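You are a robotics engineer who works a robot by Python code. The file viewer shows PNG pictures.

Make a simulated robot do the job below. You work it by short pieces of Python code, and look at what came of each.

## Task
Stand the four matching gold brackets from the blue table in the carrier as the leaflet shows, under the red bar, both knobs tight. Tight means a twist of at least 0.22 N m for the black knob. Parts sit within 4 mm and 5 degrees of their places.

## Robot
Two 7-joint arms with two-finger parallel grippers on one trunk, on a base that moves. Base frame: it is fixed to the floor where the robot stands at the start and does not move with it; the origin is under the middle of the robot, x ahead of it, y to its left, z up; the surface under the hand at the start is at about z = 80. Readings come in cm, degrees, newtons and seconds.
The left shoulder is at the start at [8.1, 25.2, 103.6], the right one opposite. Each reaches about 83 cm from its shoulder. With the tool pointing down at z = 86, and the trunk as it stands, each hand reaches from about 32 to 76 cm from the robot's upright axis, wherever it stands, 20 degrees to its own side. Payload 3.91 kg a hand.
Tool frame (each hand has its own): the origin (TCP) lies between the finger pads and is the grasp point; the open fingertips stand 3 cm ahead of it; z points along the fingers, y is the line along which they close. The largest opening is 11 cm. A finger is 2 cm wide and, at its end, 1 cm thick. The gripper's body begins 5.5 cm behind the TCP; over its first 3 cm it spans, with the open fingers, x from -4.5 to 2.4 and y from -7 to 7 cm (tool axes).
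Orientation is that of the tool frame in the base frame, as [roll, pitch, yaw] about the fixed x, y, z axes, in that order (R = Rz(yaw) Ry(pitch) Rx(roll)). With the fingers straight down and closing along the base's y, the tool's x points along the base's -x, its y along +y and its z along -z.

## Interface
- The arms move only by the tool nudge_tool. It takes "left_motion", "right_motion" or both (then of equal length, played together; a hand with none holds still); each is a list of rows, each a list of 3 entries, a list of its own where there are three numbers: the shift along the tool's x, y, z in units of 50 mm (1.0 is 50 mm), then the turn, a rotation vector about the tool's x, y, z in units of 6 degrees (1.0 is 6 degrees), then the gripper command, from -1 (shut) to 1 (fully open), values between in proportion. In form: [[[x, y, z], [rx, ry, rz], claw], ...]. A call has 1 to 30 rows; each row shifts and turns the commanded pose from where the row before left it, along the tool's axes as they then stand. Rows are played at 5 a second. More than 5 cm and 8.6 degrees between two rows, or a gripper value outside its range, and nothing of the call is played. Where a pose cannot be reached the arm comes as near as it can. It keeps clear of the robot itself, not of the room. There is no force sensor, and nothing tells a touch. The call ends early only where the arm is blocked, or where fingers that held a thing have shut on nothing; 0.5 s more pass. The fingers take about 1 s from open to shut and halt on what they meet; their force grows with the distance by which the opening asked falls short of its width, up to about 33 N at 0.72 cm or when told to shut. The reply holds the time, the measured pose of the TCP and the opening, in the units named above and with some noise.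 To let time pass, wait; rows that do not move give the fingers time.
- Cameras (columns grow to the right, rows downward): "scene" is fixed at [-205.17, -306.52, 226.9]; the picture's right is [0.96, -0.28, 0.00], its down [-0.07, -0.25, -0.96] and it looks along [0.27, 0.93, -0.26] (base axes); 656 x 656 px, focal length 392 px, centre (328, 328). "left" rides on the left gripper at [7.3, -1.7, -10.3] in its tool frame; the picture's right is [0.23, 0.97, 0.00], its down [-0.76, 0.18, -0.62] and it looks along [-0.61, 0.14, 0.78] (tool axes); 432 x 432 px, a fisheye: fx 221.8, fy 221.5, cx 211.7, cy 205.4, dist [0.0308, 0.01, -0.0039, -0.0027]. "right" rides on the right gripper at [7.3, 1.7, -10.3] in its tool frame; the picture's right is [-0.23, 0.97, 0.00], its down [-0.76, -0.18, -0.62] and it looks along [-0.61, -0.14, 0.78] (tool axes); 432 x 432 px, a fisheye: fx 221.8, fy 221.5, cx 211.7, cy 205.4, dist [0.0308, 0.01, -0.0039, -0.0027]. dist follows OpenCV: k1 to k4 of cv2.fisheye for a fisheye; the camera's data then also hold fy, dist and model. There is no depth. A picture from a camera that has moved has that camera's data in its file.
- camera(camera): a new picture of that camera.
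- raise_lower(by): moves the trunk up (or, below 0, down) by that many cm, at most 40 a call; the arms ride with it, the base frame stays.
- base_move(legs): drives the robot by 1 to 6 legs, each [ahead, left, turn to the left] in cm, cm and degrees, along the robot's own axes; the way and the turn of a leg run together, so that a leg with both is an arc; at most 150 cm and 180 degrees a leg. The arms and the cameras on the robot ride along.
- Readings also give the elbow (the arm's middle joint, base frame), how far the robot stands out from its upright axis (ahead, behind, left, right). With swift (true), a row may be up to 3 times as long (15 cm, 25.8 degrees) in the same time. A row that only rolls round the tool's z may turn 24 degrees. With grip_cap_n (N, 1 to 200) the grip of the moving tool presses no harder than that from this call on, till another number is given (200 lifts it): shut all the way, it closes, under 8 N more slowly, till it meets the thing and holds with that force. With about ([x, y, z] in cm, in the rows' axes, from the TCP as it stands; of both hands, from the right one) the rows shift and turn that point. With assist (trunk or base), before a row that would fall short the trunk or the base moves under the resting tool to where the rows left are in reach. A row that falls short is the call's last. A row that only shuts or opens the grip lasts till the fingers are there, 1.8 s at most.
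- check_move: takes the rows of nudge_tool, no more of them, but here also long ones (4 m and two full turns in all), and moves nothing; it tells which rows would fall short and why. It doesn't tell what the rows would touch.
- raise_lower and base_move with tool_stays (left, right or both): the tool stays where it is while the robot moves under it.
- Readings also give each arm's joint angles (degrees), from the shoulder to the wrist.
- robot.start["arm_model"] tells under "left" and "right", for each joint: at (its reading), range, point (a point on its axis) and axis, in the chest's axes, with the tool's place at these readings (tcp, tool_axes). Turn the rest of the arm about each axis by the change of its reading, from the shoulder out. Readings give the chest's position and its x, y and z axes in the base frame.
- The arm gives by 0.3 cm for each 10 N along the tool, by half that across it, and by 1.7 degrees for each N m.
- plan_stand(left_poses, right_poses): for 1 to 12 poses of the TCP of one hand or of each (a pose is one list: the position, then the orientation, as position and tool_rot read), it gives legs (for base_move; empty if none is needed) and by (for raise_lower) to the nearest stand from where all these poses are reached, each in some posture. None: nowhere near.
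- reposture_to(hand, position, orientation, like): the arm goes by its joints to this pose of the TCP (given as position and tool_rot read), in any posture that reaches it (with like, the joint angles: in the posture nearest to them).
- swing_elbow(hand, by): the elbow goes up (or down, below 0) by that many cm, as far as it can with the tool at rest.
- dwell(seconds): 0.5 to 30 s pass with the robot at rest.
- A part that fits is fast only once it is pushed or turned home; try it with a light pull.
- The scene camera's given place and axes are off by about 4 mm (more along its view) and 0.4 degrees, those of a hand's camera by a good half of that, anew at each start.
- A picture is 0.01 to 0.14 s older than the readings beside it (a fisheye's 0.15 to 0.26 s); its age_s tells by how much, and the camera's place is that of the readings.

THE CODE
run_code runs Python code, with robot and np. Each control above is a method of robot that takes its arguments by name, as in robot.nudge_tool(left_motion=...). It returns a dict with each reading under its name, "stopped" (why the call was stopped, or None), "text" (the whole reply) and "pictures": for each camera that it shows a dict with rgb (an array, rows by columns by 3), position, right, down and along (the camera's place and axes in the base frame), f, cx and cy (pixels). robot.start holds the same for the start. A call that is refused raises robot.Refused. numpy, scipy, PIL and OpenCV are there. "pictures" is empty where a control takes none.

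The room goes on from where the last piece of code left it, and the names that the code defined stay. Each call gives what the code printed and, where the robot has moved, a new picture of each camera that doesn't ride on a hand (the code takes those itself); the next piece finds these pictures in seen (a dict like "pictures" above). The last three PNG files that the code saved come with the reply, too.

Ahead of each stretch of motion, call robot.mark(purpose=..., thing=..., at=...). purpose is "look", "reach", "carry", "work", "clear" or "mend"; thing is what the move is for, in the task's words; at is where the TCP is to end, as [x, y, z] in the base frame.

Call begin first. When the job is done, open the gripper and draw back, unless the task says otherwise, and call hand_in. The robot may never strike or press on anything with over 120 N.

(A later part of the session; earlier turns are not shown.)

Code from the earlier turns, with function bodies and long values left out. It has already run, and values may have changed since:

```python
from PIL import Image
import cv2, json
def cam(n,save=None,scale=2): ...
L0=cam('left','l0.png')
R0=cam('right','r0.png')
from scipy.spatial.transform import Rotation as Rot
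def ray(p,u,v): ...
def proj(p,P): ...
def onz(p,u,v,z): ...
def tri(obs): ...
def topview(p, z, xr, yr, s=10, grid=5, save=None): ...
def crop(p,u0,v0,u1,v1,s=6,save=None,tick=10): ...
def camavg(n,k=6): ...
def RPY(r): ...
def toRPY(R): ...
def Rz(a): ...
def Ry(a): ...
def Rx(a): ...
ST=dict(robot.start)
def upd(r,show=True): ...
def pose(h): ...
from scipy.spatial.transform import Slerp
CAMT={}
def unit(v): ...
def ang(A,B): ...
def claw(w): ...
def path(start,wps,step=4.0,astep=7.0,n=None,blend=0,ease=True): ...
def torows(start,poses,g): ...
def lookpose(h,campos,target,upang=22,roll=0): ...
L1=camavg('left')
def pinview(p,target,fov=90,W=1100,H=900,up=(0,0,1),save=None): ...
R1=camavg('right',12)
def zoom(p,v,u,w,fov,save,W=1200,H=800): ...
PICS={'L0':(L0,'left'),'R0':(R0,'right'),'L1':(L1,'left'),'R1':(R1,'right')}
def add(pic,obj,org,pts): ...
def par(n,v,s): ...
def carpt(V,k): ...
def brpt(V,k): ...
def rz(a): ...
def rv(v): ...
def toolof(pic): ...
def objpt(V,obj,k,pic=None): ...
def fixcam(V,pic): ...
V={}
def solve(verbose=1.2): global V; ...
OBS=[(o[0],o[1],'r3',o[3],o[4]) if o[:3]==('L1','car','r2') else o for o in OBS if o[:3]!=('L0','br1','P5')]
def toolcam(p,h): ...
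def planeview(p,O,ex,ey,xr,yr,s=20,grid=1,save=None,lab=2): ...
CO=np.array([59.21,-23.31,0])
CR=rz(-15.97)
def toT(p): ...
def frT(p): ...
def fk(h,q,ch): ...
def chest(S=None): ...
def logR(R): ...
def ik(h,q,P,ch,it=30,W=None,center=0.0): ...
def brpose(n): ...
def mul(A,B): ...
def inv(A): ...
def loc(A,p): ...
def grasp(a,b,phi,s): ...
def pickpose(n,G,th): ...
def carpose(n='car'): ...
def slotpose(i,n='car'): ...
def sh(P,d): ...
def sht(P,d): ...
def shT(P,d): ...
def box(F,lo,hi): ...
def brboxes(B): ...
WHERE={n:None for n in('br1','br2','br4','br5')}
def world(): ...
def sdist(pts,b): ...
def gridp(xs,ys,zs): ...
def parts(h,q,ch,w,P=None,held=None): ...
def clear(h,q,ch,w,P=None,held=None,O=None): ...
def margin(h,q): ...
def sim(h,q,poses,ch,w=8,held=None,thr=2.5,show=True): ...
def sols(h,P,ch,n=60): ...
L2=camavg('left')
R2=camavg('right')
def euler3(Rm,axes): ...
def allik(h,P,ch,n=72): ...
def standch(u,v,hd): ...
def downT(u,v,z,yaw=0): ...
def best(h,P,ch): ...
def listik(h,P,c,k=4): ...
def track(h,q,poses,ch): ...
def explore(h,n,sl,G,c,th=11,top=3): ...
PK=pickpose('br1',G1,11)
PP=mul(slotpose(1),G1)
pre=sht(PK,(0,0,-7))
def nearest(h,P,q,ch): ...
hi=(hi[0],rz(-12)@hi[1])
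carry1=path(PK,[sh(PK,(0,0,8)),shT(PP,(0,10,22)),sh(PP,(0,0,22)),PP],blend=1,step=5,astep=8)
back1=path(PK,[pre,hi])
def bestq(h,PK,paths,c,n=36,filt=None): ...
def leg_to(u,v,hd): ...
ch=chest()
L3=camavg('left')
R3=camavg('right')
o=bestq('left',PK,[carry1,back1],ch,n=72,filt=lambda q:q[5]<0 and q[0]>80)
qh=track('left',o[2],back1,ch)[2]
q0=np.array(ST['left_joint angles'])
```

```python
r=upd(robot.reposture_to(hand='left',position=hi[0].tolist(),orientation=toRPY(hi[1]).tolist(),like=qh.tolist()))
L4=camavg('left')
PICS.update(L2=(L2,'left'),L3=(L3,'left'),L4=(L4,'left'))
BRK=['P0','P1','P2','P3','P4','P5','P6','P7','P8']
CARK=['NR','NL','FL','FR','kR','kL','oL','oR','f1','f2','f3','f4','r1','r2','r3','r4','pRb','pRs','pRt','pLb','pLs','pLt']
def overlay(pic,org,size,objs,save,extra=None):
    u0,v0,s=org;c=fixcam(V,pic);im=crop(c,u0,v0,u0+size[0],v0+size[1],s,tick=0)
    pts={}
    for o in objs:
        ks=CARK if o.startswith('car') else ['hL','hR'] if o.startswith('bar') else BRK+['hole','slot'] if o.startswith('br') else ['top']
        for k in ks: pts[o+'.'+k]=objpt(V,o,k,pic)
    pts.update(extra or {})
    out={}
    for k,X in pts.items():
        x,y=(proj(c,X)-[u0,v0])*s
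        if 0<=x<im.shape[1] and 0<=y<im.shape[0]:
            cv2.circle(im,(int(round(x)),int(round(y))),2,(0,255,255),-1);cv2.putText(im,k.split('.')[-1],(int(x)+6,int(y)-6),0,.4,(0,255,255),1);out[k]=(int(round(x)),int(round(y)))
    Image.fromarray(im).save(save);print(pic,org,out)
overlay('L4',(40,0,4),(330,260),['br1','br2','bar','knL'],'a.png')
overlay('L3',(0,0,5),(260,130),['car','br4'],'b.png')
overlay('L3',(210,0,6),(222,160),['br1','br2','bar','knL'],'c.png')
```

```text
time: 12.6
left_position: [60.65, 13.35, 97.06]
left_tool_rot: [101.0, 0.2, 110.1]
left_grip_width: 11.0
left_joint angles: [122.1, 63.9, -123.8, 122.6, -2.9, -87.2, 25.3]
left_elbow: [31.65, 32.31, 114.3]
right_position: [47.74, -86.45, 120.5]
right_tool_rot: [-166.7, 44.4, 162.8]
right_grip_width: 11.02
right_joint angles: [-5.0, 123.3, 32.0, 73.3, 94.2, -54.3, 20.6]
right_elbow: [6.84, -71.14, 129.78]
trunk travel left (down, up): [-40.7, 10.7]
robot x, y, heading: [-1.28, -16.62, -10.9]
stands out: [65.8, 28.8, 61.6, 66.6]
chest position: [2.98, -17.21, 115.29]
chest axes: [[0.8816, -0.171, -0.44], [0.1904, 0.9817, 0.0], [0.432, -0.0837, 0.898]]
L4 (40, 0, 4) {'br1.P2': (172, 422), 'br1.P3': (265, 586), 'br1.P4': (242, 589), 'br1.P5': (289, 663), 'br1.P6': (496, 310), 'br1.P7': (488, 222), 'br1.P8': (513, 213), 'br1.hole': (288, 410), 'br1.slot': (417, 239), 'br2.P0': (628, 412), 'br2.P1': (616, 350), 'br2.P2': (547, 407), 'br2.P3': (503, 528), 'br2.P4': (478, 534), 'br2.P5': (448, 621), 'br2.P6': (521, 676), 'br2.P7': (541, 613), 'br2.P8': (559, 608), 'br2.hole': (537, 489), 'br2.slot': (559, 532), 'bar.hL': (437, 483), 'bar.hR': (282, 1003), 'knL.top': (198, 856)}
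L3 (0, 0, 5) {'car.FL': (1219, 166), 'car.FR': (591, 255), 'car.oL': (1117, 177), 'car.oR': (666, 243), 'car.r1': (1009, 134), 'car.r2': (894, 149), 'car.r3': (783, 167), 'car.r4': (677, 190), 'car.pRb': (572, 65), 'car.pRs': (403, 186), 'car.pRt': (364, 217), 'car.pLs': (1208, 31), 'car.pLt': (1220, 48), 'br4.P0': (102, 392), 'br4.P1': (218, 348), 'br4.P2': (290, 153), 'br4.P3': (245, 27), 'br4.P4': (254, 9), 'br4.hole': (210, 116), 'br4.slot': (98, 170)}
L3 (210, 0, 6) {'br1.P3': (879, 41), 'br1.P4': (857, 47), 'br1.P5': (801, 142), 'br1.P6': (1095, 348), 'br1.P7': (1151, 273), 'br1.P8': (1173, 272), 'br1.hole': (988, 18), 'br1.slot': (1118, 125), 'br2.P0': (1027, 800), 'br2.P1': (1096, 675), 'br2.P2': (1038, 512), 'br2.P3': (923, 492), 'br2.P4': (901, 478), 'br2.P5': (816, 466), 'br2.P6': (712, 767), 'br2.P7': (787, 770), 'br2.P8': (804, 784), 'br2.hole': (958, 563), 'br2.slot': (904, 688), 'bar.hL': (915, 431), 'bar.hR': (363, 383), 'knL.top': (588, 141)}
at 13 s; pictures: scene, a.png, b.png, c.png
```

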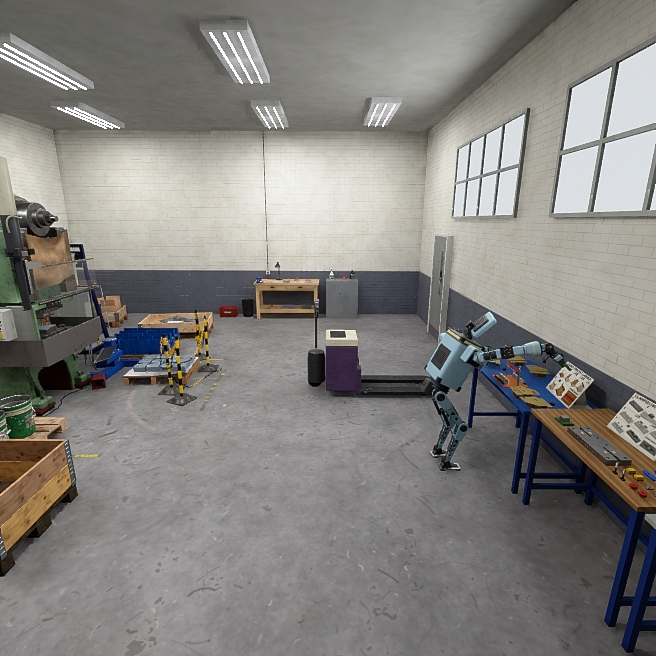

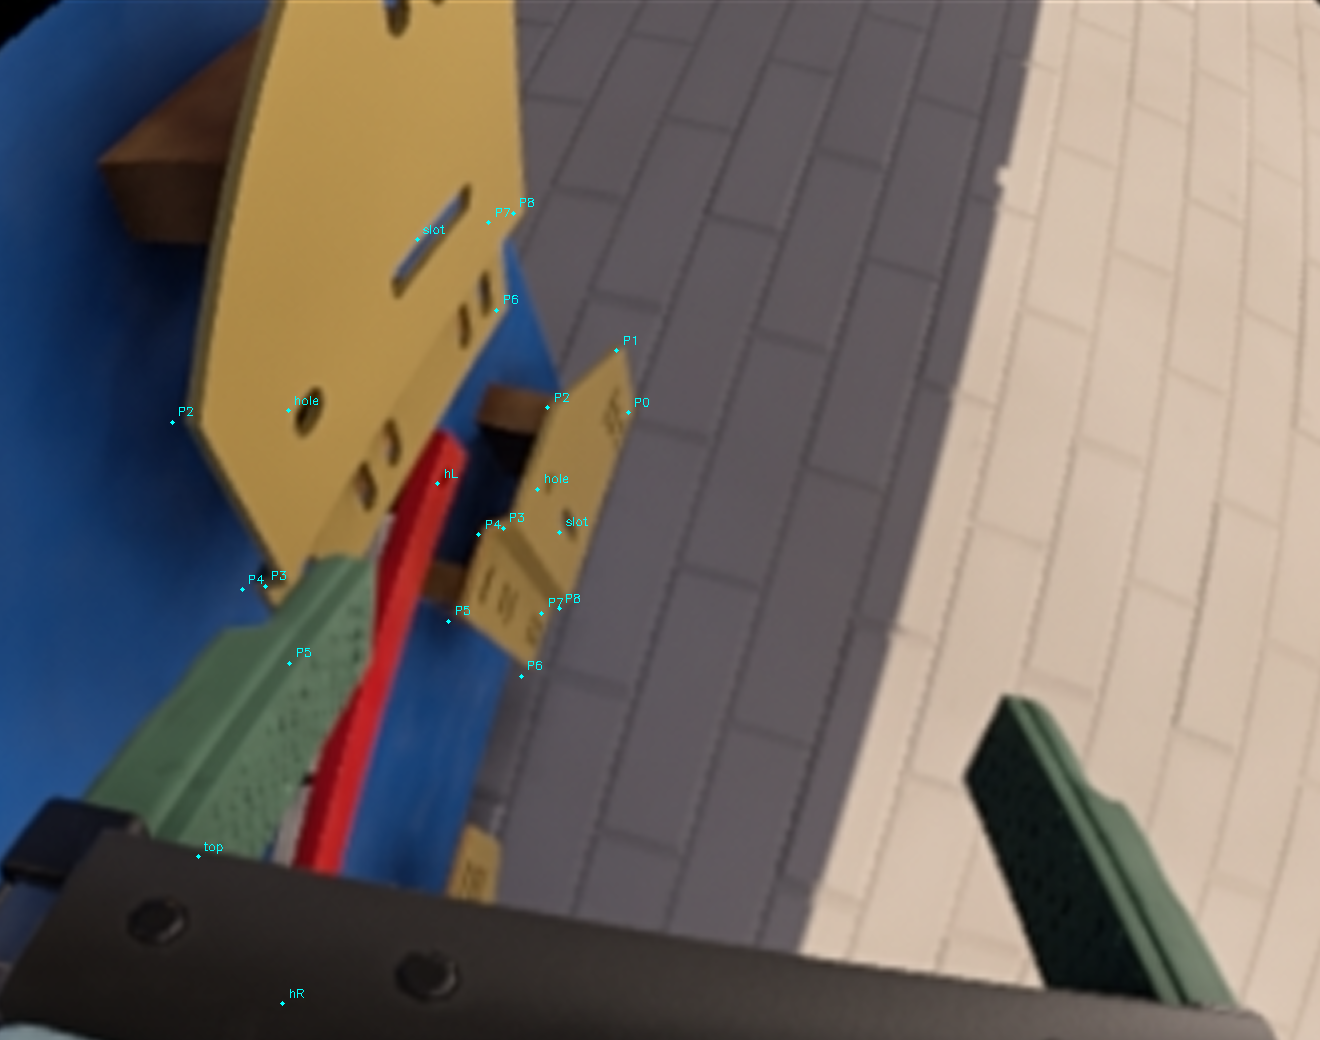

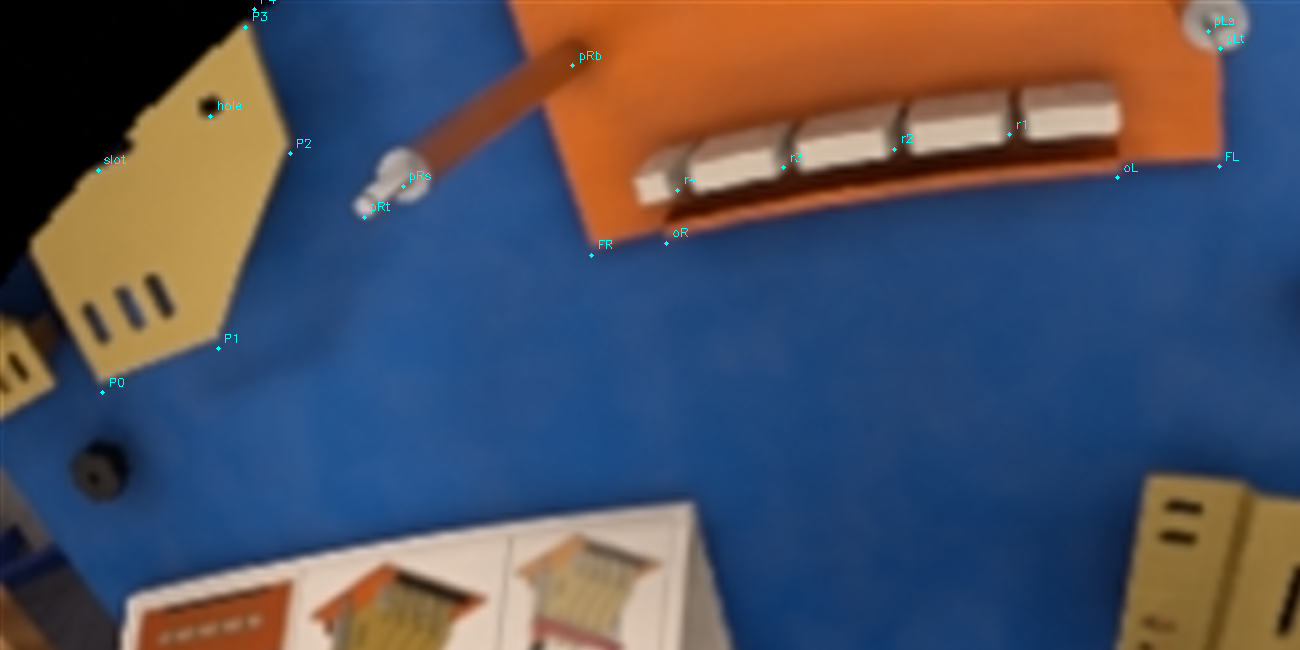

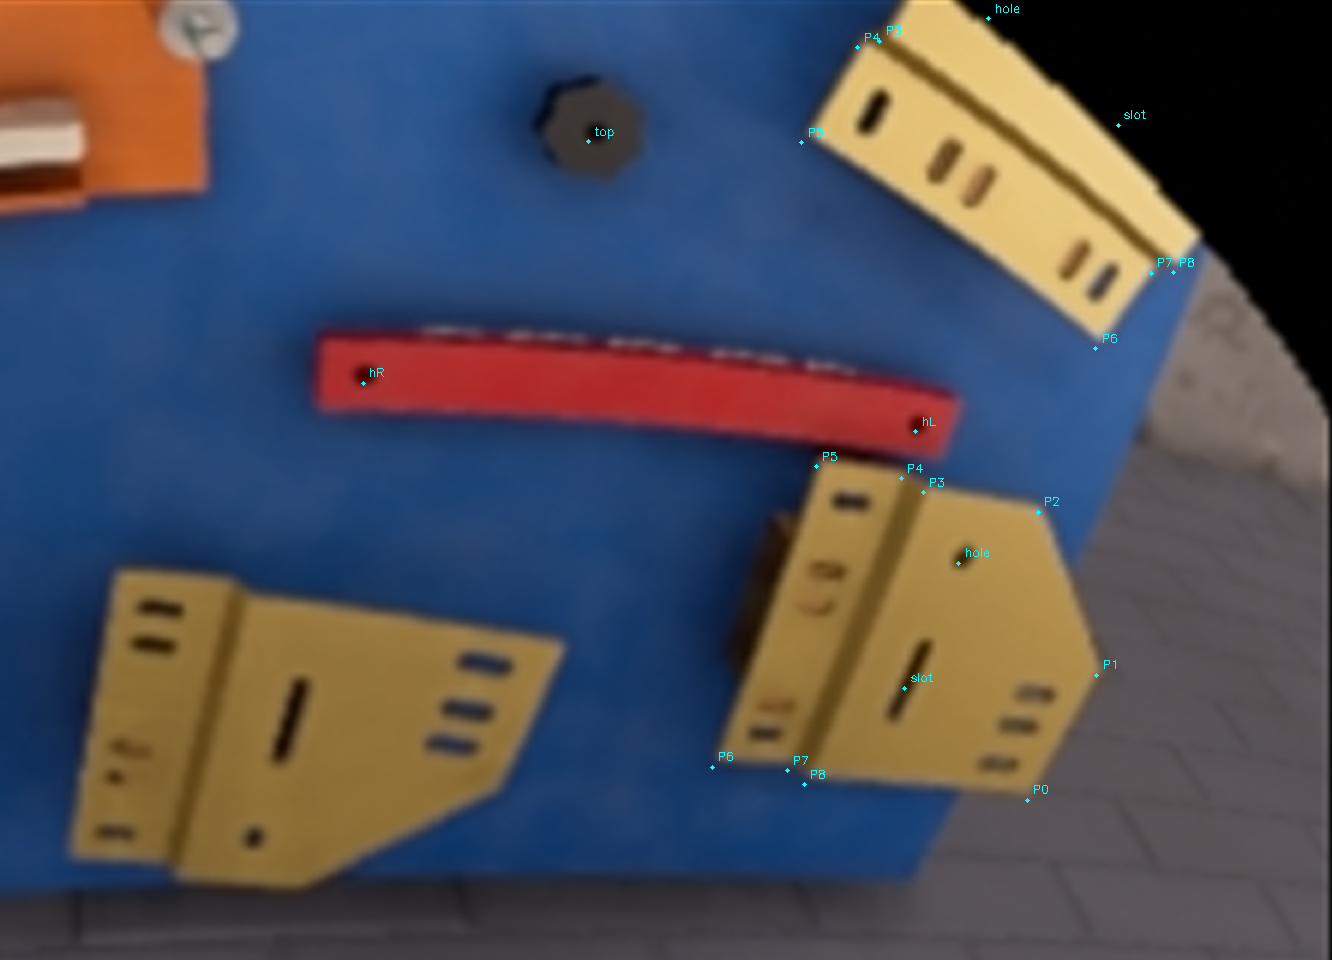

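```python
add('L4','br1',(40,0,4),dict(P2=(201,418),P3=(281,581),P6=(506,309),P8=(527,211),hole=(309,411),slot=(432,241)))
add('L4','br2',(40,0,4),dict(P0=(636,407),P1=(624,345),P2=(556,402),P3=(510,523),P4=(484,529),P5=(455,615),P6=(527,670),slot=(568,526),hole=(546,483)))
add('L4','bar',(40,0,4),dict(hL=(446,480)))
add('L3','car',(0,0,5),dict(FL=(1223,158),FR=(592,247),oL=(1119,170),oR=(667,233),r1=(1014,124),r2=(899,139),r3=(788,158),r4=(682,181),pRb=(576,54),pRs=(404,175),pRt=(365,206),pLs=(1215,22),pLt=(1227,37)))
add('L3','br4',(0,0,5),dict(P0=(100,383),P1=(218,338),P2=(291,143),P3=(246,19),hole=(209,106)))
par('knR',frT([11.7,-50.8,81.6]),9);add('L3','knR',(0,0,5),dict(top=(94,477)));add('R0','knR',(0,100,8),dict(top=(486,813)))
add('L3','br1',(210,0,6),dict(P3=(884,32),P4=(864,38),P5=(808,135),P6=(1100,340),P7=(1155,264),P8=(1177,264)))
add('L3','br2',(210,0,6),dict(P0=(1031,795),P1=(1103,669),P2=(1043,505),P3=(928,485),P4=(905,470),P5=(821,458),P6=(714,761),hole=(963,557),slot=(909,680)))
add('L3','bar',(210,0,6),dict(hL=(920,424),hR=(366,375)));add('L3','knL',(210,0,6),dict(top=(596,133)))
STAND={}
def addpic(k,p,h,st):
    PICS[k]=(p,h);par('p'+k,[0]*6,[.05]*6);STAND[k]=st
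addpic('L2',L2,'left',None);addpic('L3',L3,'left','sA');addpic('L4',L4,'left','sA')
# pictures of the first stand get a free offset; the present stand is the reference
for k in('L0','R0','L1','R1','L2'): STAND[k]='s0'
par('s0',[0,0,0],[.3,.3,.3]);par('sA',[0,0,0],1e-3)
def fixcam(V,pic):
    p,h=PICS[pic];q=dict(p);m=V['m'+h]+V.get('p'+pic,0)
    C=np.array([p['right'],p['down'],p['along']]).T
    pos=p['position']+C@m[:3];C=C@rv(m[3:])
    s=V.get(STAND.get(pic))
    if s is not None: pos=CO+rz(s[2])@(pos-CO)+[s[0],s[1],0];C=rz(s[2])@C
    q['position']=pos;q['right'],q['down'],q['along']=C.T
    return q
SD=solve()
def showV(keys=None): print({k:np.round(V[k],2).tolist() for k in (keys or V) if not(k[0]=='p' and k[1] in'LR')})
showV();print(SD['mleft'],SD['mright'],SD['s0'],SD['bz'])
```

```text
rms 0.27500369669065133
('L4', 'br1', 'P2', 90.25, 104.5) [-1.38  0.11]
{'mleft': [0.04, 0.08, 0.06, -0.14, 0.26, -0.08], 'mright': [0.05, 0.58, -0.3, 0.05, -0.03, 0.04], 'car': [59.22, -23.08, 80.61, -16.0], 'cw': [14.59], 'cn': [-12.29], 'cf': [9.33], 'ku': [-11.62], 'kz': [1.88], 'kw': [10.08], 'ou': [9.0], 'oz': [2.1], 'ow': [10.02], 'fu': [-7.15], 'ru': [6.01], 'cz': [4.51], 'pitch': [4.6], 'f0': [0.01], 'r0': [-1.02], 'pv': [12.53], 'ps': [16.8], 'pt': [19.59], 'hn': [8.66], 'a1': [8.08], 'a2': [14.41], 'a3': [15.01], 'L': [19.32], 'H': [16.94], 'j': [1.08], 'ah': [11.2], 'bh': [13.71], 'as_': [11.18], 'bs': [6.53], 'bz': [85.57], 'br1': [67.3, 34.98, -35.71], 'br2': [108.92, 24.2, -106.08], 'br4': [52.97, -64.67, 159.96], 'br5': [32.4, -63.07, -16.21], 'knL': [72.76, 2.63, 82.25], 'bar': [84.25, 4.23, 82.19, -15.98], 'knR': [56.41, -74.65, 82.19], 's0': [-0.09, -0.02, -0.01], 'sA': [0.0, 0.0, 0.0]}
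[0.1  0.08 0.15 0.08 0.09 0.07] [0.16 0.19 0.15 0.14 0.12 0.12] [0.1  0.1  0.08] [0.12]
at 13 s; pictures: none, as the robot has not moved
```

```python
TZ=80.0;TH=.3
def orth(R): U,_,W=np.linalg.svd(R);return U@W
for h,sg in(('left',1),('right',-1)):
    print(h,CAMT[h][1].round(4).tolist())
def picpose(p,h):
    C=np.array([p['right'],p['down'],p['along']]).T;R=orth(C@CAMT[h][1].T);return p['position']-R@CAMT[h][0],R
def mpose(h,k=6): return picpose(camavg(h,k),h)
def brief(r):
    print('t',r['time'],'stopped',r['stopped'])
    for h in('left','right'): print(h,toT(r[h+'_position']),r[h+'_tool_rot'],'w',r[h+'_grip_width'],r[h+'_joint angles'],'elb',toT(r[h+'_elbow']).round(0))
    for l in r['text'].split('\n'):
        if not l.startswith(('time','left_','right_','trunk','robot x','stands','chest')): print('  >',l)
def play(check=True,**kw):
    mo={k:v for k,v in kw.items() if k.endswith('_motion')}
    if check:
        t=robot.check_move(**mo)['text']
        if not t.startswith('every row is in reach'): raise RuntimeError(t)
    r=upd(robot.nudge_tool(**kw),False);brief(r);return r
P0_=mpose('left');print(P0_[0],toRPY(P0_[1]),hi[0],toRPY(hi[1]))
G1=grasp(9.7,15.3,22,1);PK=pickpose('br1',G1,11)
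d=unit(PK[1][:,2]*[1,1,0]);pre=sh(PK,-7.5*d)
ps=path(P0_,[pre,PK],step=2,astep=5,blend=.8);ws=np.interp(np.arange(len(ps)),[0,3],[10.4,8.6])
q=sim('left',ST['left_joint angles'],ps,chest(),w=ws,thr=4);print(len(ps))
```

```text
left [[0.2305, -0.7619, -0.6053], [0.9731, 0.1821, 0.1413], [0.0026, -0.6217, 0.7833]]
right [[-0.2278, -0.761, -0.6074], [0.9737, -0.1775, -0.143], [0.001, -0.624, 0.7814]]
[60.48 13.15 97.2 ] [100.98  -0.03 109.96] [60.58 13.37 97.15] [101.     0.   110.28]
 q [ 110.   52. -123.   97.    1.  -86.   36.] err 0.000 marg 16.0 J6 jstep 3 elbowT [-36.  42. 110.] {('finger', 'table'): 2.5, ('finger', 'supbr1'): 2.3, ('finger', 'br1'): 0.9, ('body', 'table'): 3.9, ('body', 'br1'): 3.5}
10
at 13 s; pictures: none, as the robot has not moved
```

```python
ps_=[robot.camera(camera='left')['pictures']['left'] for i in range(6)]
print(np.array([np.r_[p['position'],p['along']*100] for p in ps_]))
al=unit([-.6064,.1425,.7824]);rt=unit([al[1],-al[0],0]);CL=np.array([rt,np.cross(al,rt),al]).T
al=al*[1,-1,1];rt=unit([al[1],-al[0],0]);CRr=np.array([rt,np.cross(al,rt),al]).T
CAMT['left']=(CAMT['left'][0],CL);CAMT['right']=(CAMT['right'][0],CRr)
for p,h in((L0,'left'),(L1,'left'),(L2,'left'),(L3,'left'),(L4,'left'),(R0,'right'),(R1,'right'),(R2,'right'),(R3,'right')):
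    P=picpose(p,h);print(P[0],toRPY(P[1]))
```

```text
[[ 48.18  16.45  97.5   95.48 -29.72  -1.07]
 [ 48.18  16.45  97.5   95.48 -29.72  -1.07]
 [ 48.18  16.45  97.5   95.48 -29.72  -1.07]
 [ 48.18  16.45  97.5   95.48 -29.72  -1.07]
 [ 48.18  16.45  97.5   95.48 -29.72  -1.07]
 [ 48.18  16.45  97.5   95.48 -29.72  -1.07]]
[ 42.77   5.67 110.15] [-179.93    0.04 -180.  ]
[ 65.71  12.15 115.2 ] [174.81  20.68 155.43]
[ 65.69  12.14 126.12] [174.95  20.79 155.47]
[ 65.53 -16.96 126.18] [174.85  20.77 144.44]
[60.48 13.17 97.19] [101.14   0.06 110.04]
[ 41.45 -27.45 113.95] [ 179.97    0.17 -179.95]
[ 61.25 -59.55 109.37] [-166.81   44.29  173.83]
[ 61.33 -59.31 120.33] [-166.86   44.2   173.84]
[ 47.68 -86.38 120.49] [-166.47   44.41  163.1 ]
at 13 s; pictures: none, as the robot has not moved
```

```python
PAIRS={'left':[(L0,[42.81,5.95,109.97],[179.9,0.1,179.9]),(L1,[65.78,12.03,114.97],[174.9,20.6,155.5]),(L2,[65.82,12.21,125.94],[175.0,20.7,155.6]),(L3,[65.67,-16.83,125.99],[174.8,20.6,144.6]),(L4,[60.65,13.35,97.06],[101,0.2,110.1])],
'right':[(R0,[41.59,-27.6,113.98],[179.9,0.1,180]),(R1,[61.43,-59.43,109.51],[-166.9,44.3,173.7]),(R2,[61.51,-59.31,120.36],[-166.9,44.3,173.6]),(R3,[47.75,-86.43,120.49],[-166.65,44.4,162.8])]}
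def calmount(show=True):
    for h in PAIRS:
        M=[mul(inv((np.array(x),RPY(r))),(p['position'],orth(np.array([p['right'],p['down'],p['along']]).T))) for p,x,r in PAIRS[h]]
        CAMT[h]=(np.mean([m[0] for m in M],0),orth(np.mean([m[1] for m in M],0)))
        if show: print(h,CAMT[h][0],np.std([m[0] for m in M],0),np.round([ang(m[1],CAMT[h][1]) for m in M],2))
calmount()
def snap(h,k=6):
    p=camavg(h,k);PAIRS[h].append((p,ST[h+'_position'],ST[h+'_tool_rot']));return p
def mpose(h,k=1): return picpose(camavg(h,k),h)
P0_=mpose('left')
ps=path(P0_,[pre,PK],step=2,astep=5,blend=.8);ws=np.interp(np.arange(len(ps)),[0,3],[10.4,8.6])
robot.mark(purpose='reach',thing='gold bracket (near left)',at=PK[0].tolist())
r=play(left_motion=torows(P0_,ps,[claw(w) for w in ws]))
L5=snap('left');addpic('L5',L5,'left','sA');P=picpose(L5,'left');print(P[0]-PK[0],ang(P[1],PK[1]))
overlay('L5',(40,0,4),(330,260),['br1'],'a.png')
```

```text
left [  7.3   -1.75 -10.51] [0.06 0.15 0.02] [0.23 0.14 0.09 0.14 0.11]
right [  7.45   1.68 -10.33] [0.05 0.11 0.06] [0.13 0.04 0.14 0.08]
t 14.9 stopped None
left [-4.28 40.82 88.28] [100.7, 0.1, 122.4] w 8.62 [110.1, 52.0, -122.7, 97.6, 0.3, -86.2, 36.4] elb [-36.  42. 110.]
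right [  6.35 -63.85 120.47] [-166.6, 44.2, 163.0] w 11.02 [-5.0, 123.3, 32.0, 73.3, 94.2, -54.3, 20.7] elb [-37. -60. 130.]
  > left joints allow a turn about the tool's z of: [220.0, -240.0]
[-0.    0.22  0.06] 0.30403137738453684
L5 (40, 0, 4) {'br1.P2': (435, 764), 'br1.P3': (471, 951), 'br1.P4': (421, 945), 'br1.P5': (443, 1011), 'br1.P6': (644, 538), 'br1.P7': (660, 435), 'br1.P8': (698, 428), 'br1.hole': (528, 713), 'br1.slot': (648, 466)}
at 15 s; pictures: scene, a.png
```

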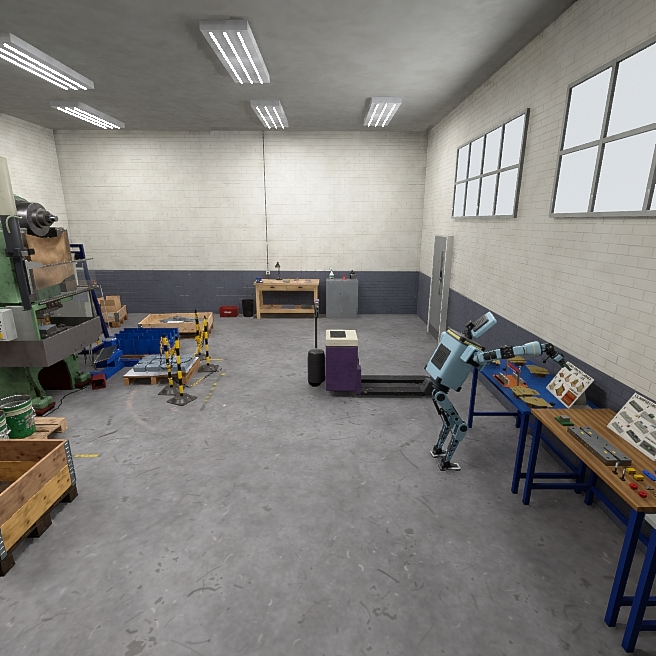

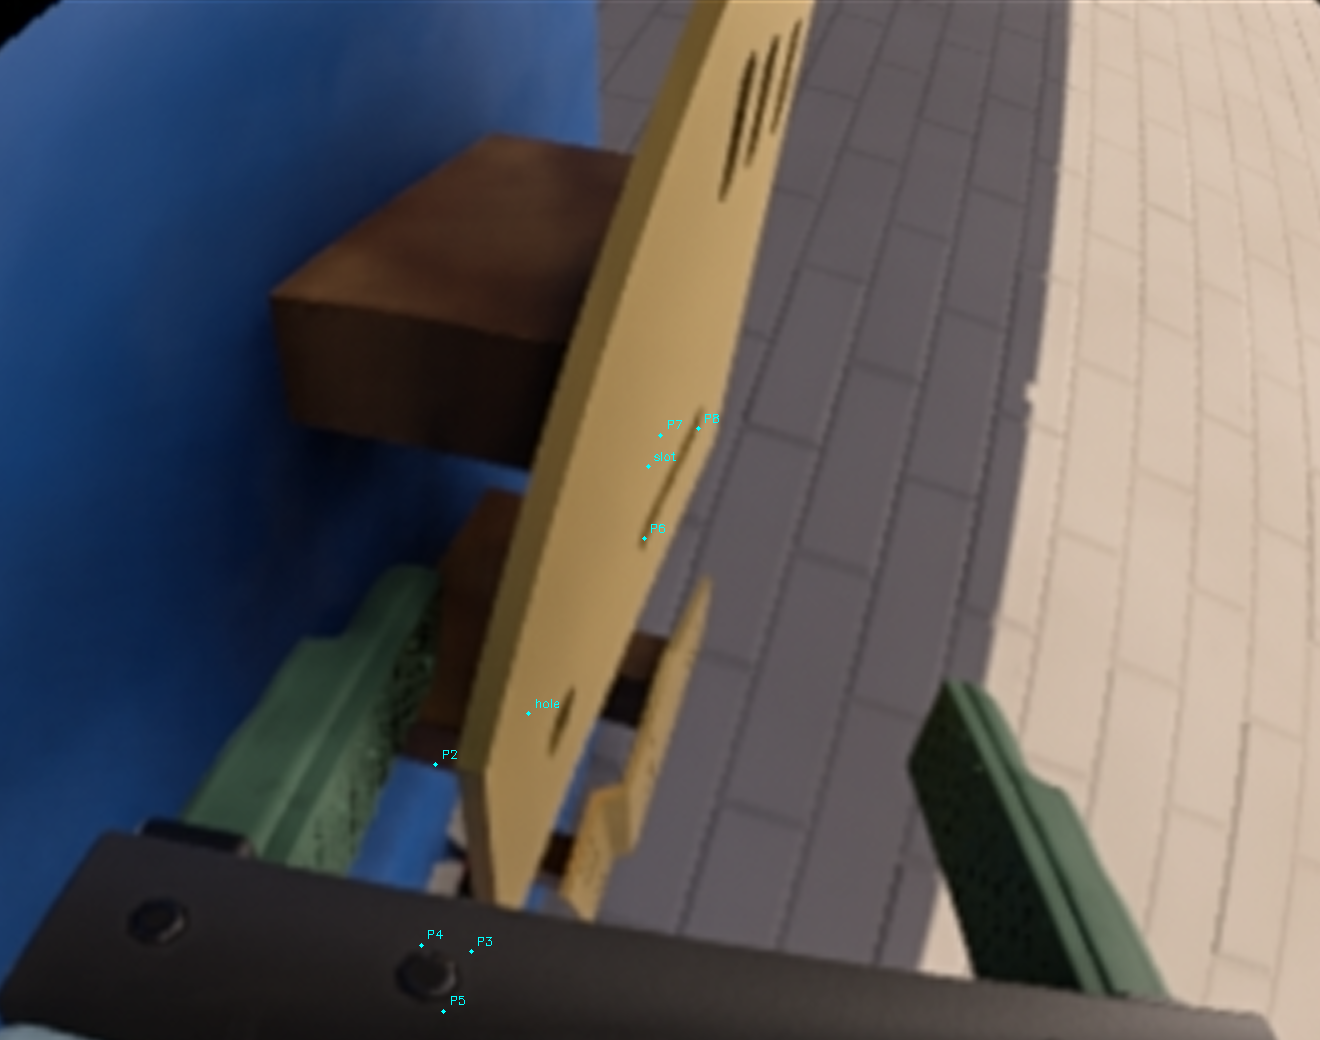

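```python
add('L5','br1',(40,0,4),dict(P2=(486,769),hole=(562,721),slot=(675,469),P8=(718,433)))
WID={'L4':11.0,'L5':8.62}
par('tip',[1,3,0],[.05,.08,.05])
add('L4','tool',(40,0,4),{'++':(1006,695),'-+':(964,777),'+-':(377,556),'--':(370,668)})
add('L5','tool',(40,0,4),{'++':(948,681),'-+':(908,762),'+-':(441,569)})
_objpt=objpt
def objpt(V,obj,k,pic=None):
    if obj=='tool':
        p,R=toolof(pic);t=V['tip'];return p+R@np.array([t[0]*(1 if k[0]=='+' else -1),(WID[pic]/2+t[2])*(1 if k[1]=='+' else -1),t[1]])
    return _objpt(V,obj,k,pic)
SD=solve();showV();print(SD['mleft'],SD['bz']);print({k:V['p'+k] for k in PICS})
```

```text
rms 0.41296231364437197
('L4', 'br1', 'P3', 110.25, 145.25) [1.29 1.1 ]
('L4', 'br1', 'slot', 148.0, 60.25) [ 1.25 -0.92]
('L4', 'tool', '--', 132.5, 167.0) [-0.34 -1.67]
('L5', 'tool', '+-', 150.25, 142.25) [3.56 0.28]
{'mleft': [-0.23, 0.1, -0.1, 0.02, 0.65, -0.07], 'mright': [0.03, 0.68, -0.27, 0.1, 0.18, -0.1], 'car': [58.95, -22.92, 80.83, -15.72], 'cw': [14.52], 'cn': [-12.22], 'cf': [9.25], 'ku': [-11.57], 'kz': [1.93], 'kw': [10.02], 'ou': [8.92], 'oz': [2.11], 'ow': [9.97], 'fu': [-7.1], 'ru': [5.95], 'cz': [4.51], 'pitch': [4.57], 'f0': [0.02], 'r0': [-0.99], 'pv': [12.45], 'ps': [16.77], 'pt': [19.56], 'hn': [8.59], 'a1': [8.01], 'a2': [14.29], 'a3': [14.88], 'L': [19.15], 'H': [16.75], 'j': [1.09], 'ah': [11.11], 'bh': [13.61], 'as_': [11.09], 'bs': [6.49], 'bz': [85.95], 'br1': [66.69, 34.81, -35.62], 'br2': [107.97, 24.32, -105.89], 'br4': [52.92, -64.13, 160.28], 'br5': [32.51, -62.62, -15.92], 'knL': [72.23, 2.75, 82.58], 'bar': [83.63, 4.41, 82.54, -15.75], 'knR': [56.41, -74.1, 82.41], 's0': [-0.27, 0.02, 0.02], 'sA': [0.0, -0.0, -0.0], 'tip': [0.99, 2.92, 0.13]}
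[0.05 0.05 0.09 0.08 0.08 0.07] [0.04]
{'L0': array([ 0.04,  0.15,  0.03, -0.13, -0.03,  0.05]), 'R0': array([ 0.01,  0.1 , -0.06,  0.03,  0.04, -0.02]), 'L1': array([-0.02, -0.04, -0.02,  0.09, -0.03, -0.04]), 'R1': array([ 0.,  0., -0., -0., -0.,  0.]), 'L2': array([ 0.,  0., -0.,  0.,  0.,  0.]), 'L3': array([ 0.08, -0.02,  0.02, -0.  , -0.02, -0.04]), 'L4': array([ 0.01, -0.02,  0.08, -0.05,  0.16,  0.11]), 'L5': array([-0.09,  0.05, -0.12,  0.01, -0.01, -0.02])}
at 15 s; pictures: none, as the robot has not moved
```

```python
OBS=[o for o in OBS if o[:3]!=('L5','tool','+-')]
for k in PICS: par('p'+k,[0]*6,[.12]*6)
def addpic(k,p,h,st):
    PICS[k]=(p,h);par('p'+k,[0]*6,[.12]*6);STAND[k]=st;WID[k]=ST[h+'_grip_width']
def truetool(V,pic):
    # the tool that goes with the corrected camera
    p,h=PICS[pic];c=fixcam(V,pic);m=V['m'+h]
    return mul((c['position'],np.array([c['right'],c['down'],c['along']]).T),inv(mul(CAMT[h],(m[:3],rv(m[3:])))))
def objpt(V,obj,k,pic=None):
    if obj=='tool':
        p,R=truetool(V,pic);t=V['tip'];return p+R@np.array([t[0]*(1 if k[0]=='+' else -1),(WID[pic]/2+t[2])*(1 if k[1]=='+' else -1),t[1]])
    return _objpt(V,obj,k,pic)
P0_=mpose('left')
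robot.mark(purpose='reach',thing='gold bracket (near left)',at=(P0_[0]+[0,0,.5]).tolist())
ps=path(P0_,[sh(P0_,(0,0,.5))],n=7,ease=False)
rows=torows(P0_,ps,[claw(w) for w in(7.3,6,4.7,3.4,2.2,1.2,0)])+[[[0,0,0],[0,0,0],-1]]
r=play(left_motion=rows)
L6=snap('left');addpic('L6',L6,'left','sA');P=picpose(L6,'left');print(P[0]-P0_[0],toRPY(P[1]),toRPY(P0_[1]))
B=mul(P,inv(G1))
overlay('L6',(40,0,4),(330,260),[],'a.png',{k:B[0]+B[1]@brpt(V,k) for k in BRK+['hole','slot']})
```

```text
t 18.6 stopped None
left [-4.22 40.85 88.69] [102.0, 0.1, 122.2] w 0.37 [110.9, 52.8, -122.1, 98.6, 1.5, -85.7, 35.2] elb [-36.  43. 111.]
right [  6.44 -63.81 120.48] [-166.6, 44.2, 163.0] w 11.02 [-5.0, 123.3, 32.0, 73.3, 94.2, -54.3, 20.6] elb [-37. -60. 130.]
  > left joints allow a turn about the tool's z of: [220.0, -240.0]
[-0.1   0.01  0.49] [101.92   0.04 122.22] [100.7    0.04 122.3 ]
L6 (40, 0, 4) {'P2': (731, 798), 'P3': (641, 966), 'P4': (579, 967), 'P5': (559, 1026), 'P6': (639, 531), 'P7': (665, 430), 'P8': (705, 423), 'hole': (693, 731), 'slot': (719, 472)}
at 19 s; pictures: scene, a.png
```

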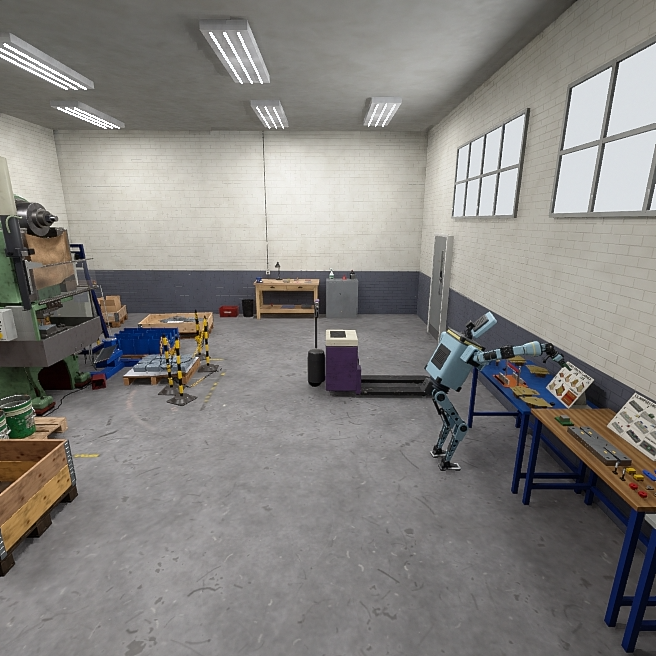

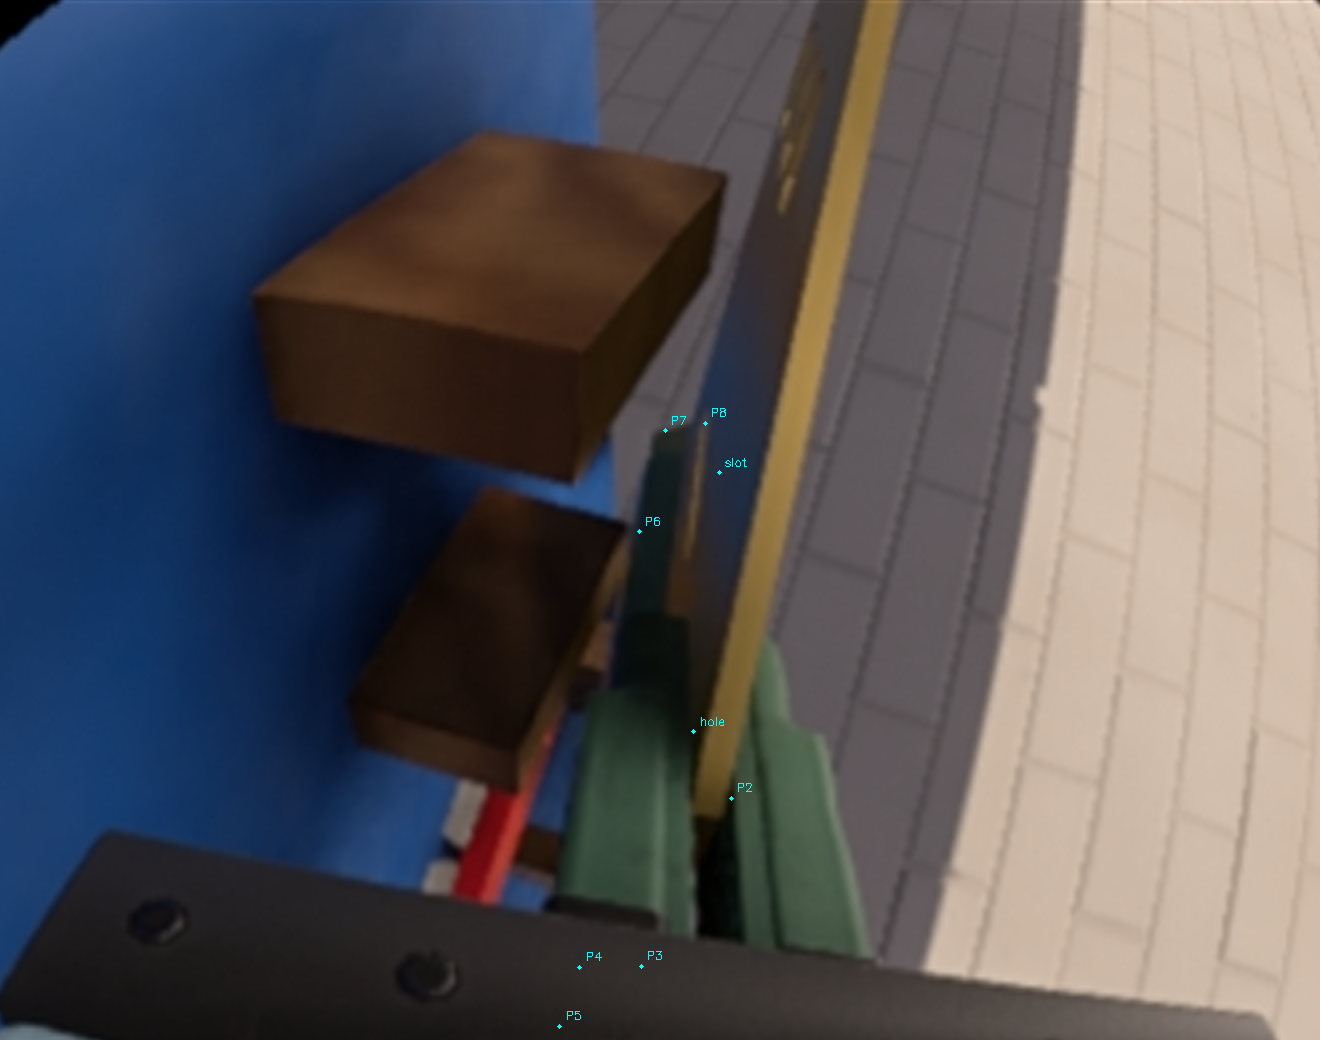

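```python
SD=solve();showV()
P0_=mpose('left');PP=mul(slotpose(1),G1)
def slerp(A,B,t): return Slerp([0,1],Rot.from_matrix([A,B]))(t).as_matrix()
ps=path(P0_,[(P0_[0]+[0,0,9],slerp(P0_[1],PP[1],.12)),shT(PP,(0,11,22.5)),sh(PP,(0,0,23)),sh(PP,(0,0,6.8))],blend=1.2,step=3.2,astep=6.5)
WHERE['br1']='hand';print(len(ps))
q=sim('left',ST['left_joint angles'],ps,chest(),w=.3,held=G1,thr=4)
```

```text
rms 0.2912342299159177
('L4', 'tool', '--', 132.5, 167.0) [ 0.27 -1.8 ]
{'mleft': [-0.1, 0.03, 0.13, -0.11, 0.25, -0.05], 'mright': [-0.01, 0.49, -0.22, 0.07, -0.01, 0.02], 'car': [59.29, -23.05, 80.62, -16.03], 'cw': [14.55], 'cn': [-12.27], 'cf': [9.28], 'ku': [-11.6], 'kz': [1.88], 'kw': [10.06], 'ou': [8.96], 'oz': [2.1], 'ow': [9.99], 'fu': [-7.14], 'ru': [5.97], 'cz': [4.51], 'pitch': [4.59], 'f0': [0.01], 'r0': [-1.01], 'pv': [12.49], 'ps': [16.77], 'pt': [19.56], 'hn': [8.64], 'a1': [8.05], 'a2': [14.36], 'a3': [14.97], 'L': [19.26], 'H': [16.88], 'j': [1.07], 'ah': [11.17], 'bh': [13.7], 'as_': [11.13], 'bs': [6.5], 'bz': [85.58], 'br1': [67.36, 34.85, -35.76], 'br2': [108.82, 24.07, -106.12], 'br4': [53.04, -64.51, 159.95], 'br5': [32.53, -62.92, -16.21], 'knL': [72.79, 2.59, 82.27], 'bar': [84.23, 4.18, 82.21, -16.0], 'knR': [56.47, -74.47, 82.19], 's0': [0.08, 0.08, -0.06], 'sA': [-0.0, -0.0, 0.0], 'tip': [0.98, 2.93, 0.08]}
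24
 q [122.  29. -88.  93.  76. -83.  59.] err 0.000 marg 19.0 J6 jstep 8 elbowT [-27.  32. 117.] {('finger', 'supbr1'): 4.0, ('held', 'carrier'): 2.2, ('held', 'posts'): 3.1, ('held', 'supbr1'): 1.7}
at 19 s; pictures: none, as the robot has not moved
```

```python
C0=sh(picpose(L5,'left'),(0,0,.5))
robot.mark(purpose='carry',thing='gold bracket (near left) to the leftmost slot',at=PP[0].tolist())
r=play(left_motion=torows(C0,ps,-1))
CMD={'left':ps[-1]}
L7=snap('left');addpic('L7',L7,'left','sA');P=picpose(L7,'left');print((P[0]-ps[-1][0])@CR,toRPY(P[1]),toRPY(ps[-1][1]))
alt=mul(mul(P0_,inv(C0)),ps[-1]);print('if from measured',(P[0]-alt[0])@CR,toRPY(alt[1]))
B=mul(P,inv(G1))
overlay('L7',(110,0,6),(210,180),['car'],'a.png',{k:B[0]+B[1]@(brpt(V,k)+[0,0,TH]) for k in BRK+['hole','slot']})
Image.fromarray(L7['rgb']).resize((1080,1080),Image.LANCZOS).save('b.png')
```

```text
t 24.6 stopped None
left [ -1.21   7.16 102.39] [-179.9, 21.7, 164.1] w 0.37 [121.5, 28.8, -87.6, 91.9, 76.5, -83.4, 58.7] elb [-27.  32. 118.]
right [  6.44 -63.86 120.44] [-166.6, 44.2, 163.0] w 11.02 [-4.9, 123.3, 32.0, 73.3, 94.2, -54.4, 20.6] elb [-37. -60. 130.]
  > left joints allow a turn about the tool's z of: [230.0, -130.0]
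[ 0.01 -0.08 -0.26] [-179.95   21.62  163.97] [180.    22.   163.97]
if from measured [-0.04 -0.28 -0.75] [-179.02   21.19  164.25]
L7 (110, 0, 6) {'car.FL': (878, 743), 'car.oL': (716, 740), 'car.f1': (789, 89), 'car.f2': (512, 25), 'car.r1': (568, 666), 'car.r2': (363, 625), 'car.r3': (161, 593), 'car.pLb': (935, 423), 'car.pLs': (1038, 973), 'P6': (527, 794), 'P7': (564, 640), 'P8': (624, 628), 'slot': (638, 701)}
at 25 s; pictures: scene, a.png, b.png
```

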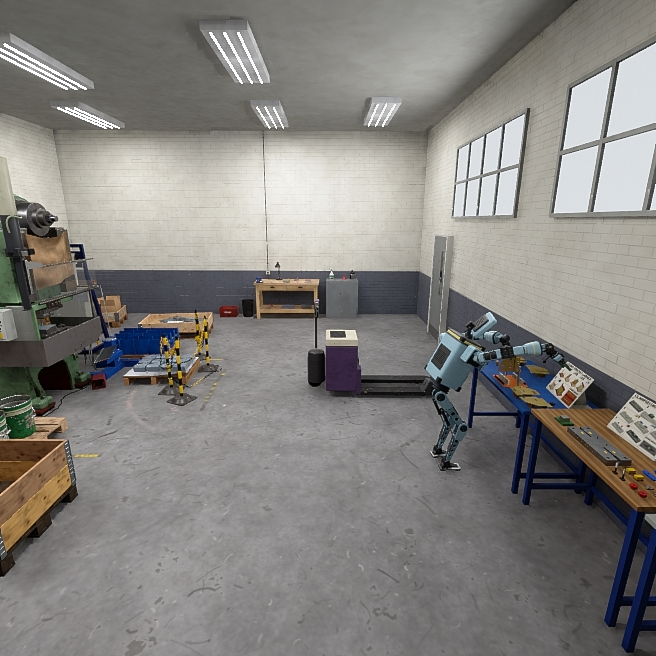

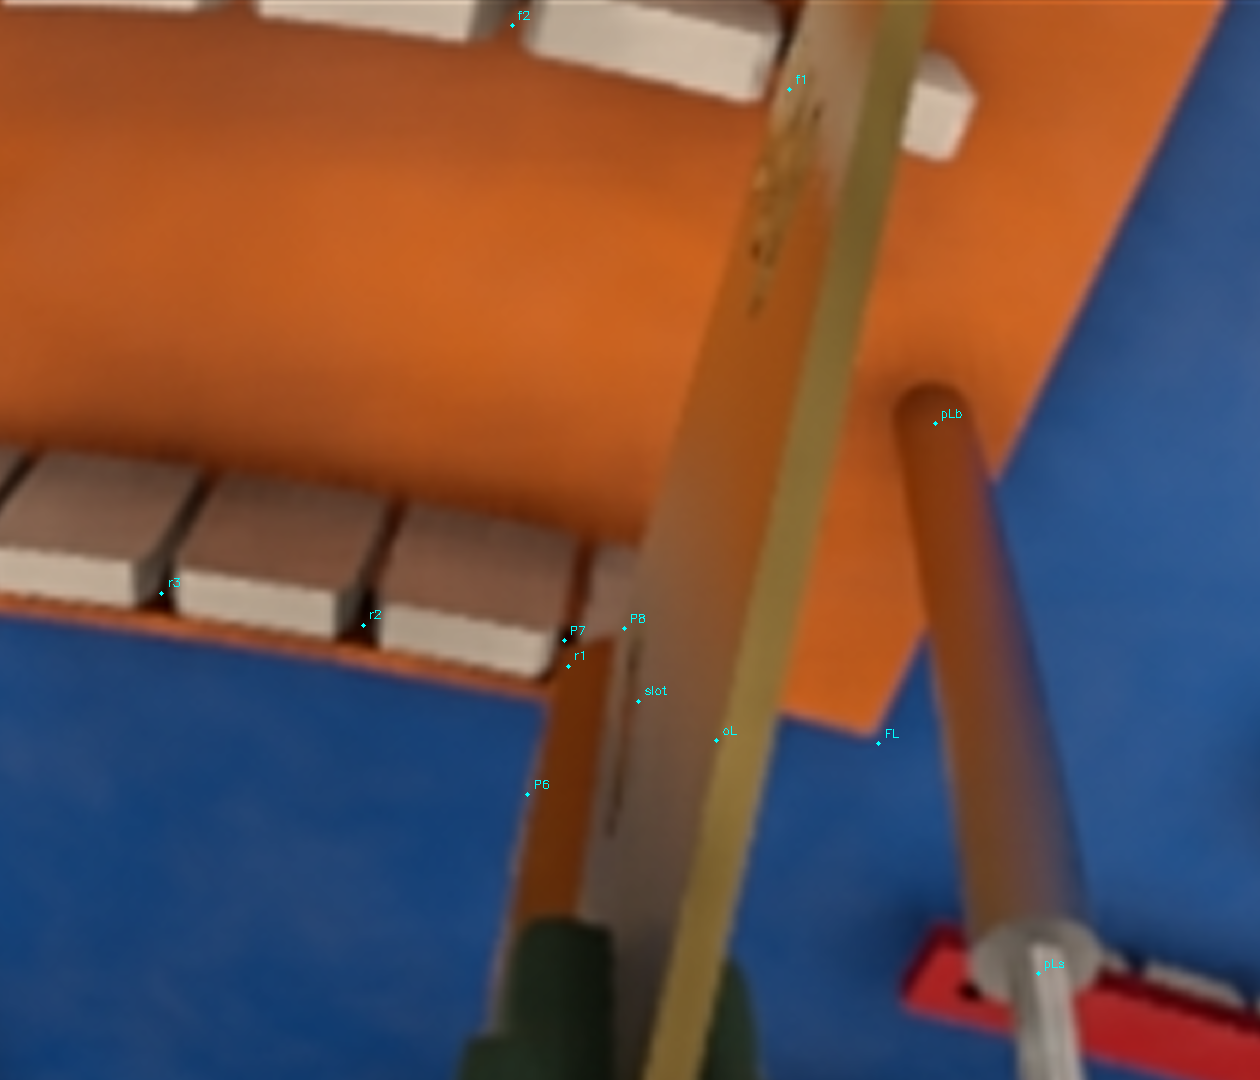

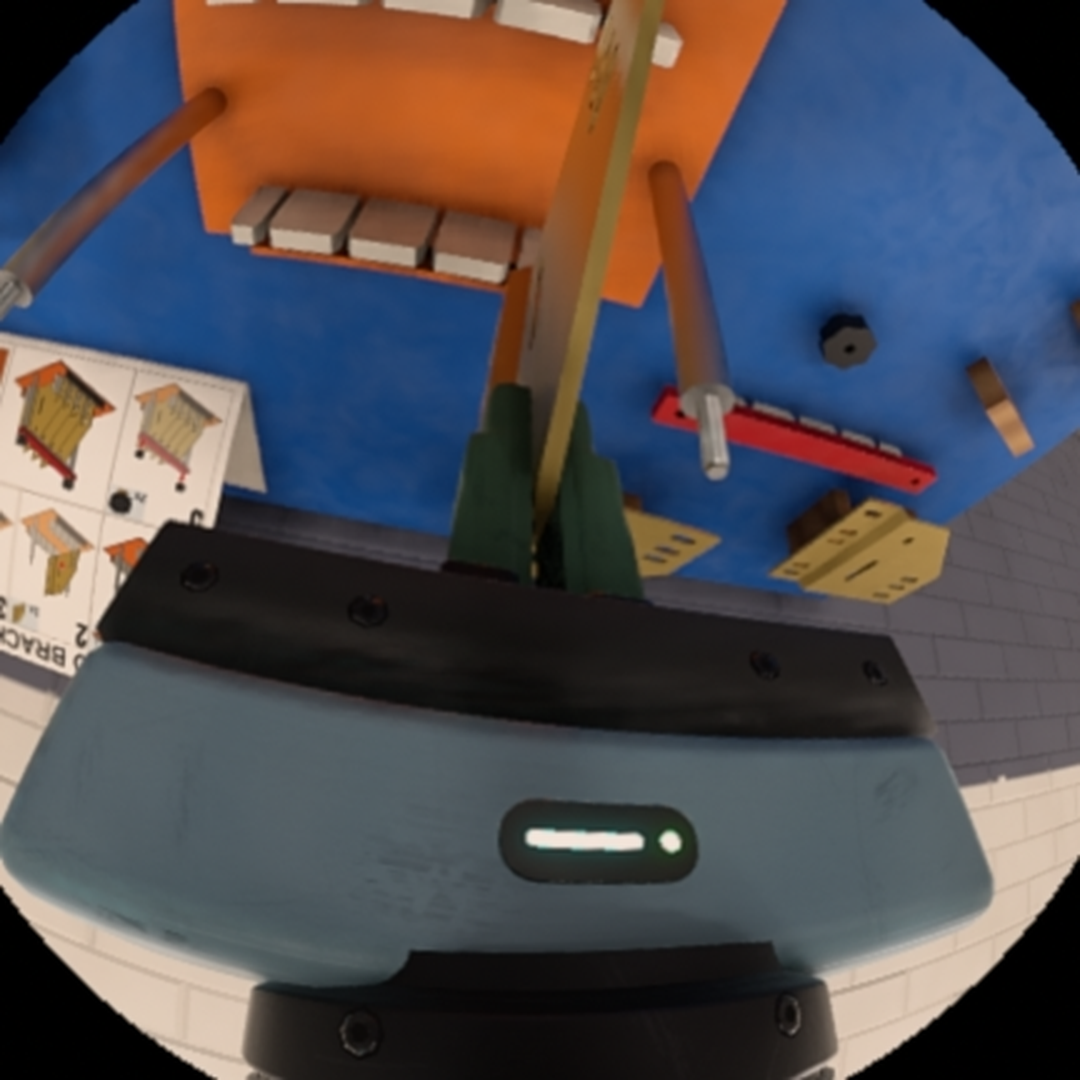

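```python
B1=brpose('br1')
planeview(fixcam(V,'L1'),B1[0],B1[1][:,0],B1[1][:,1],(-1,21),(-1,18),50,save='a.png')
q=dict(L7);q['rgb']=(255*(q['rgb']/255.)**.8).astype(np.uint8)
crop(q,180,90,250,220,9,'b.png')
crop(L7,210,0,290,90,12,'c.png');
```

```text
at 25 s; pictures: a.png, b.png, c.png
```

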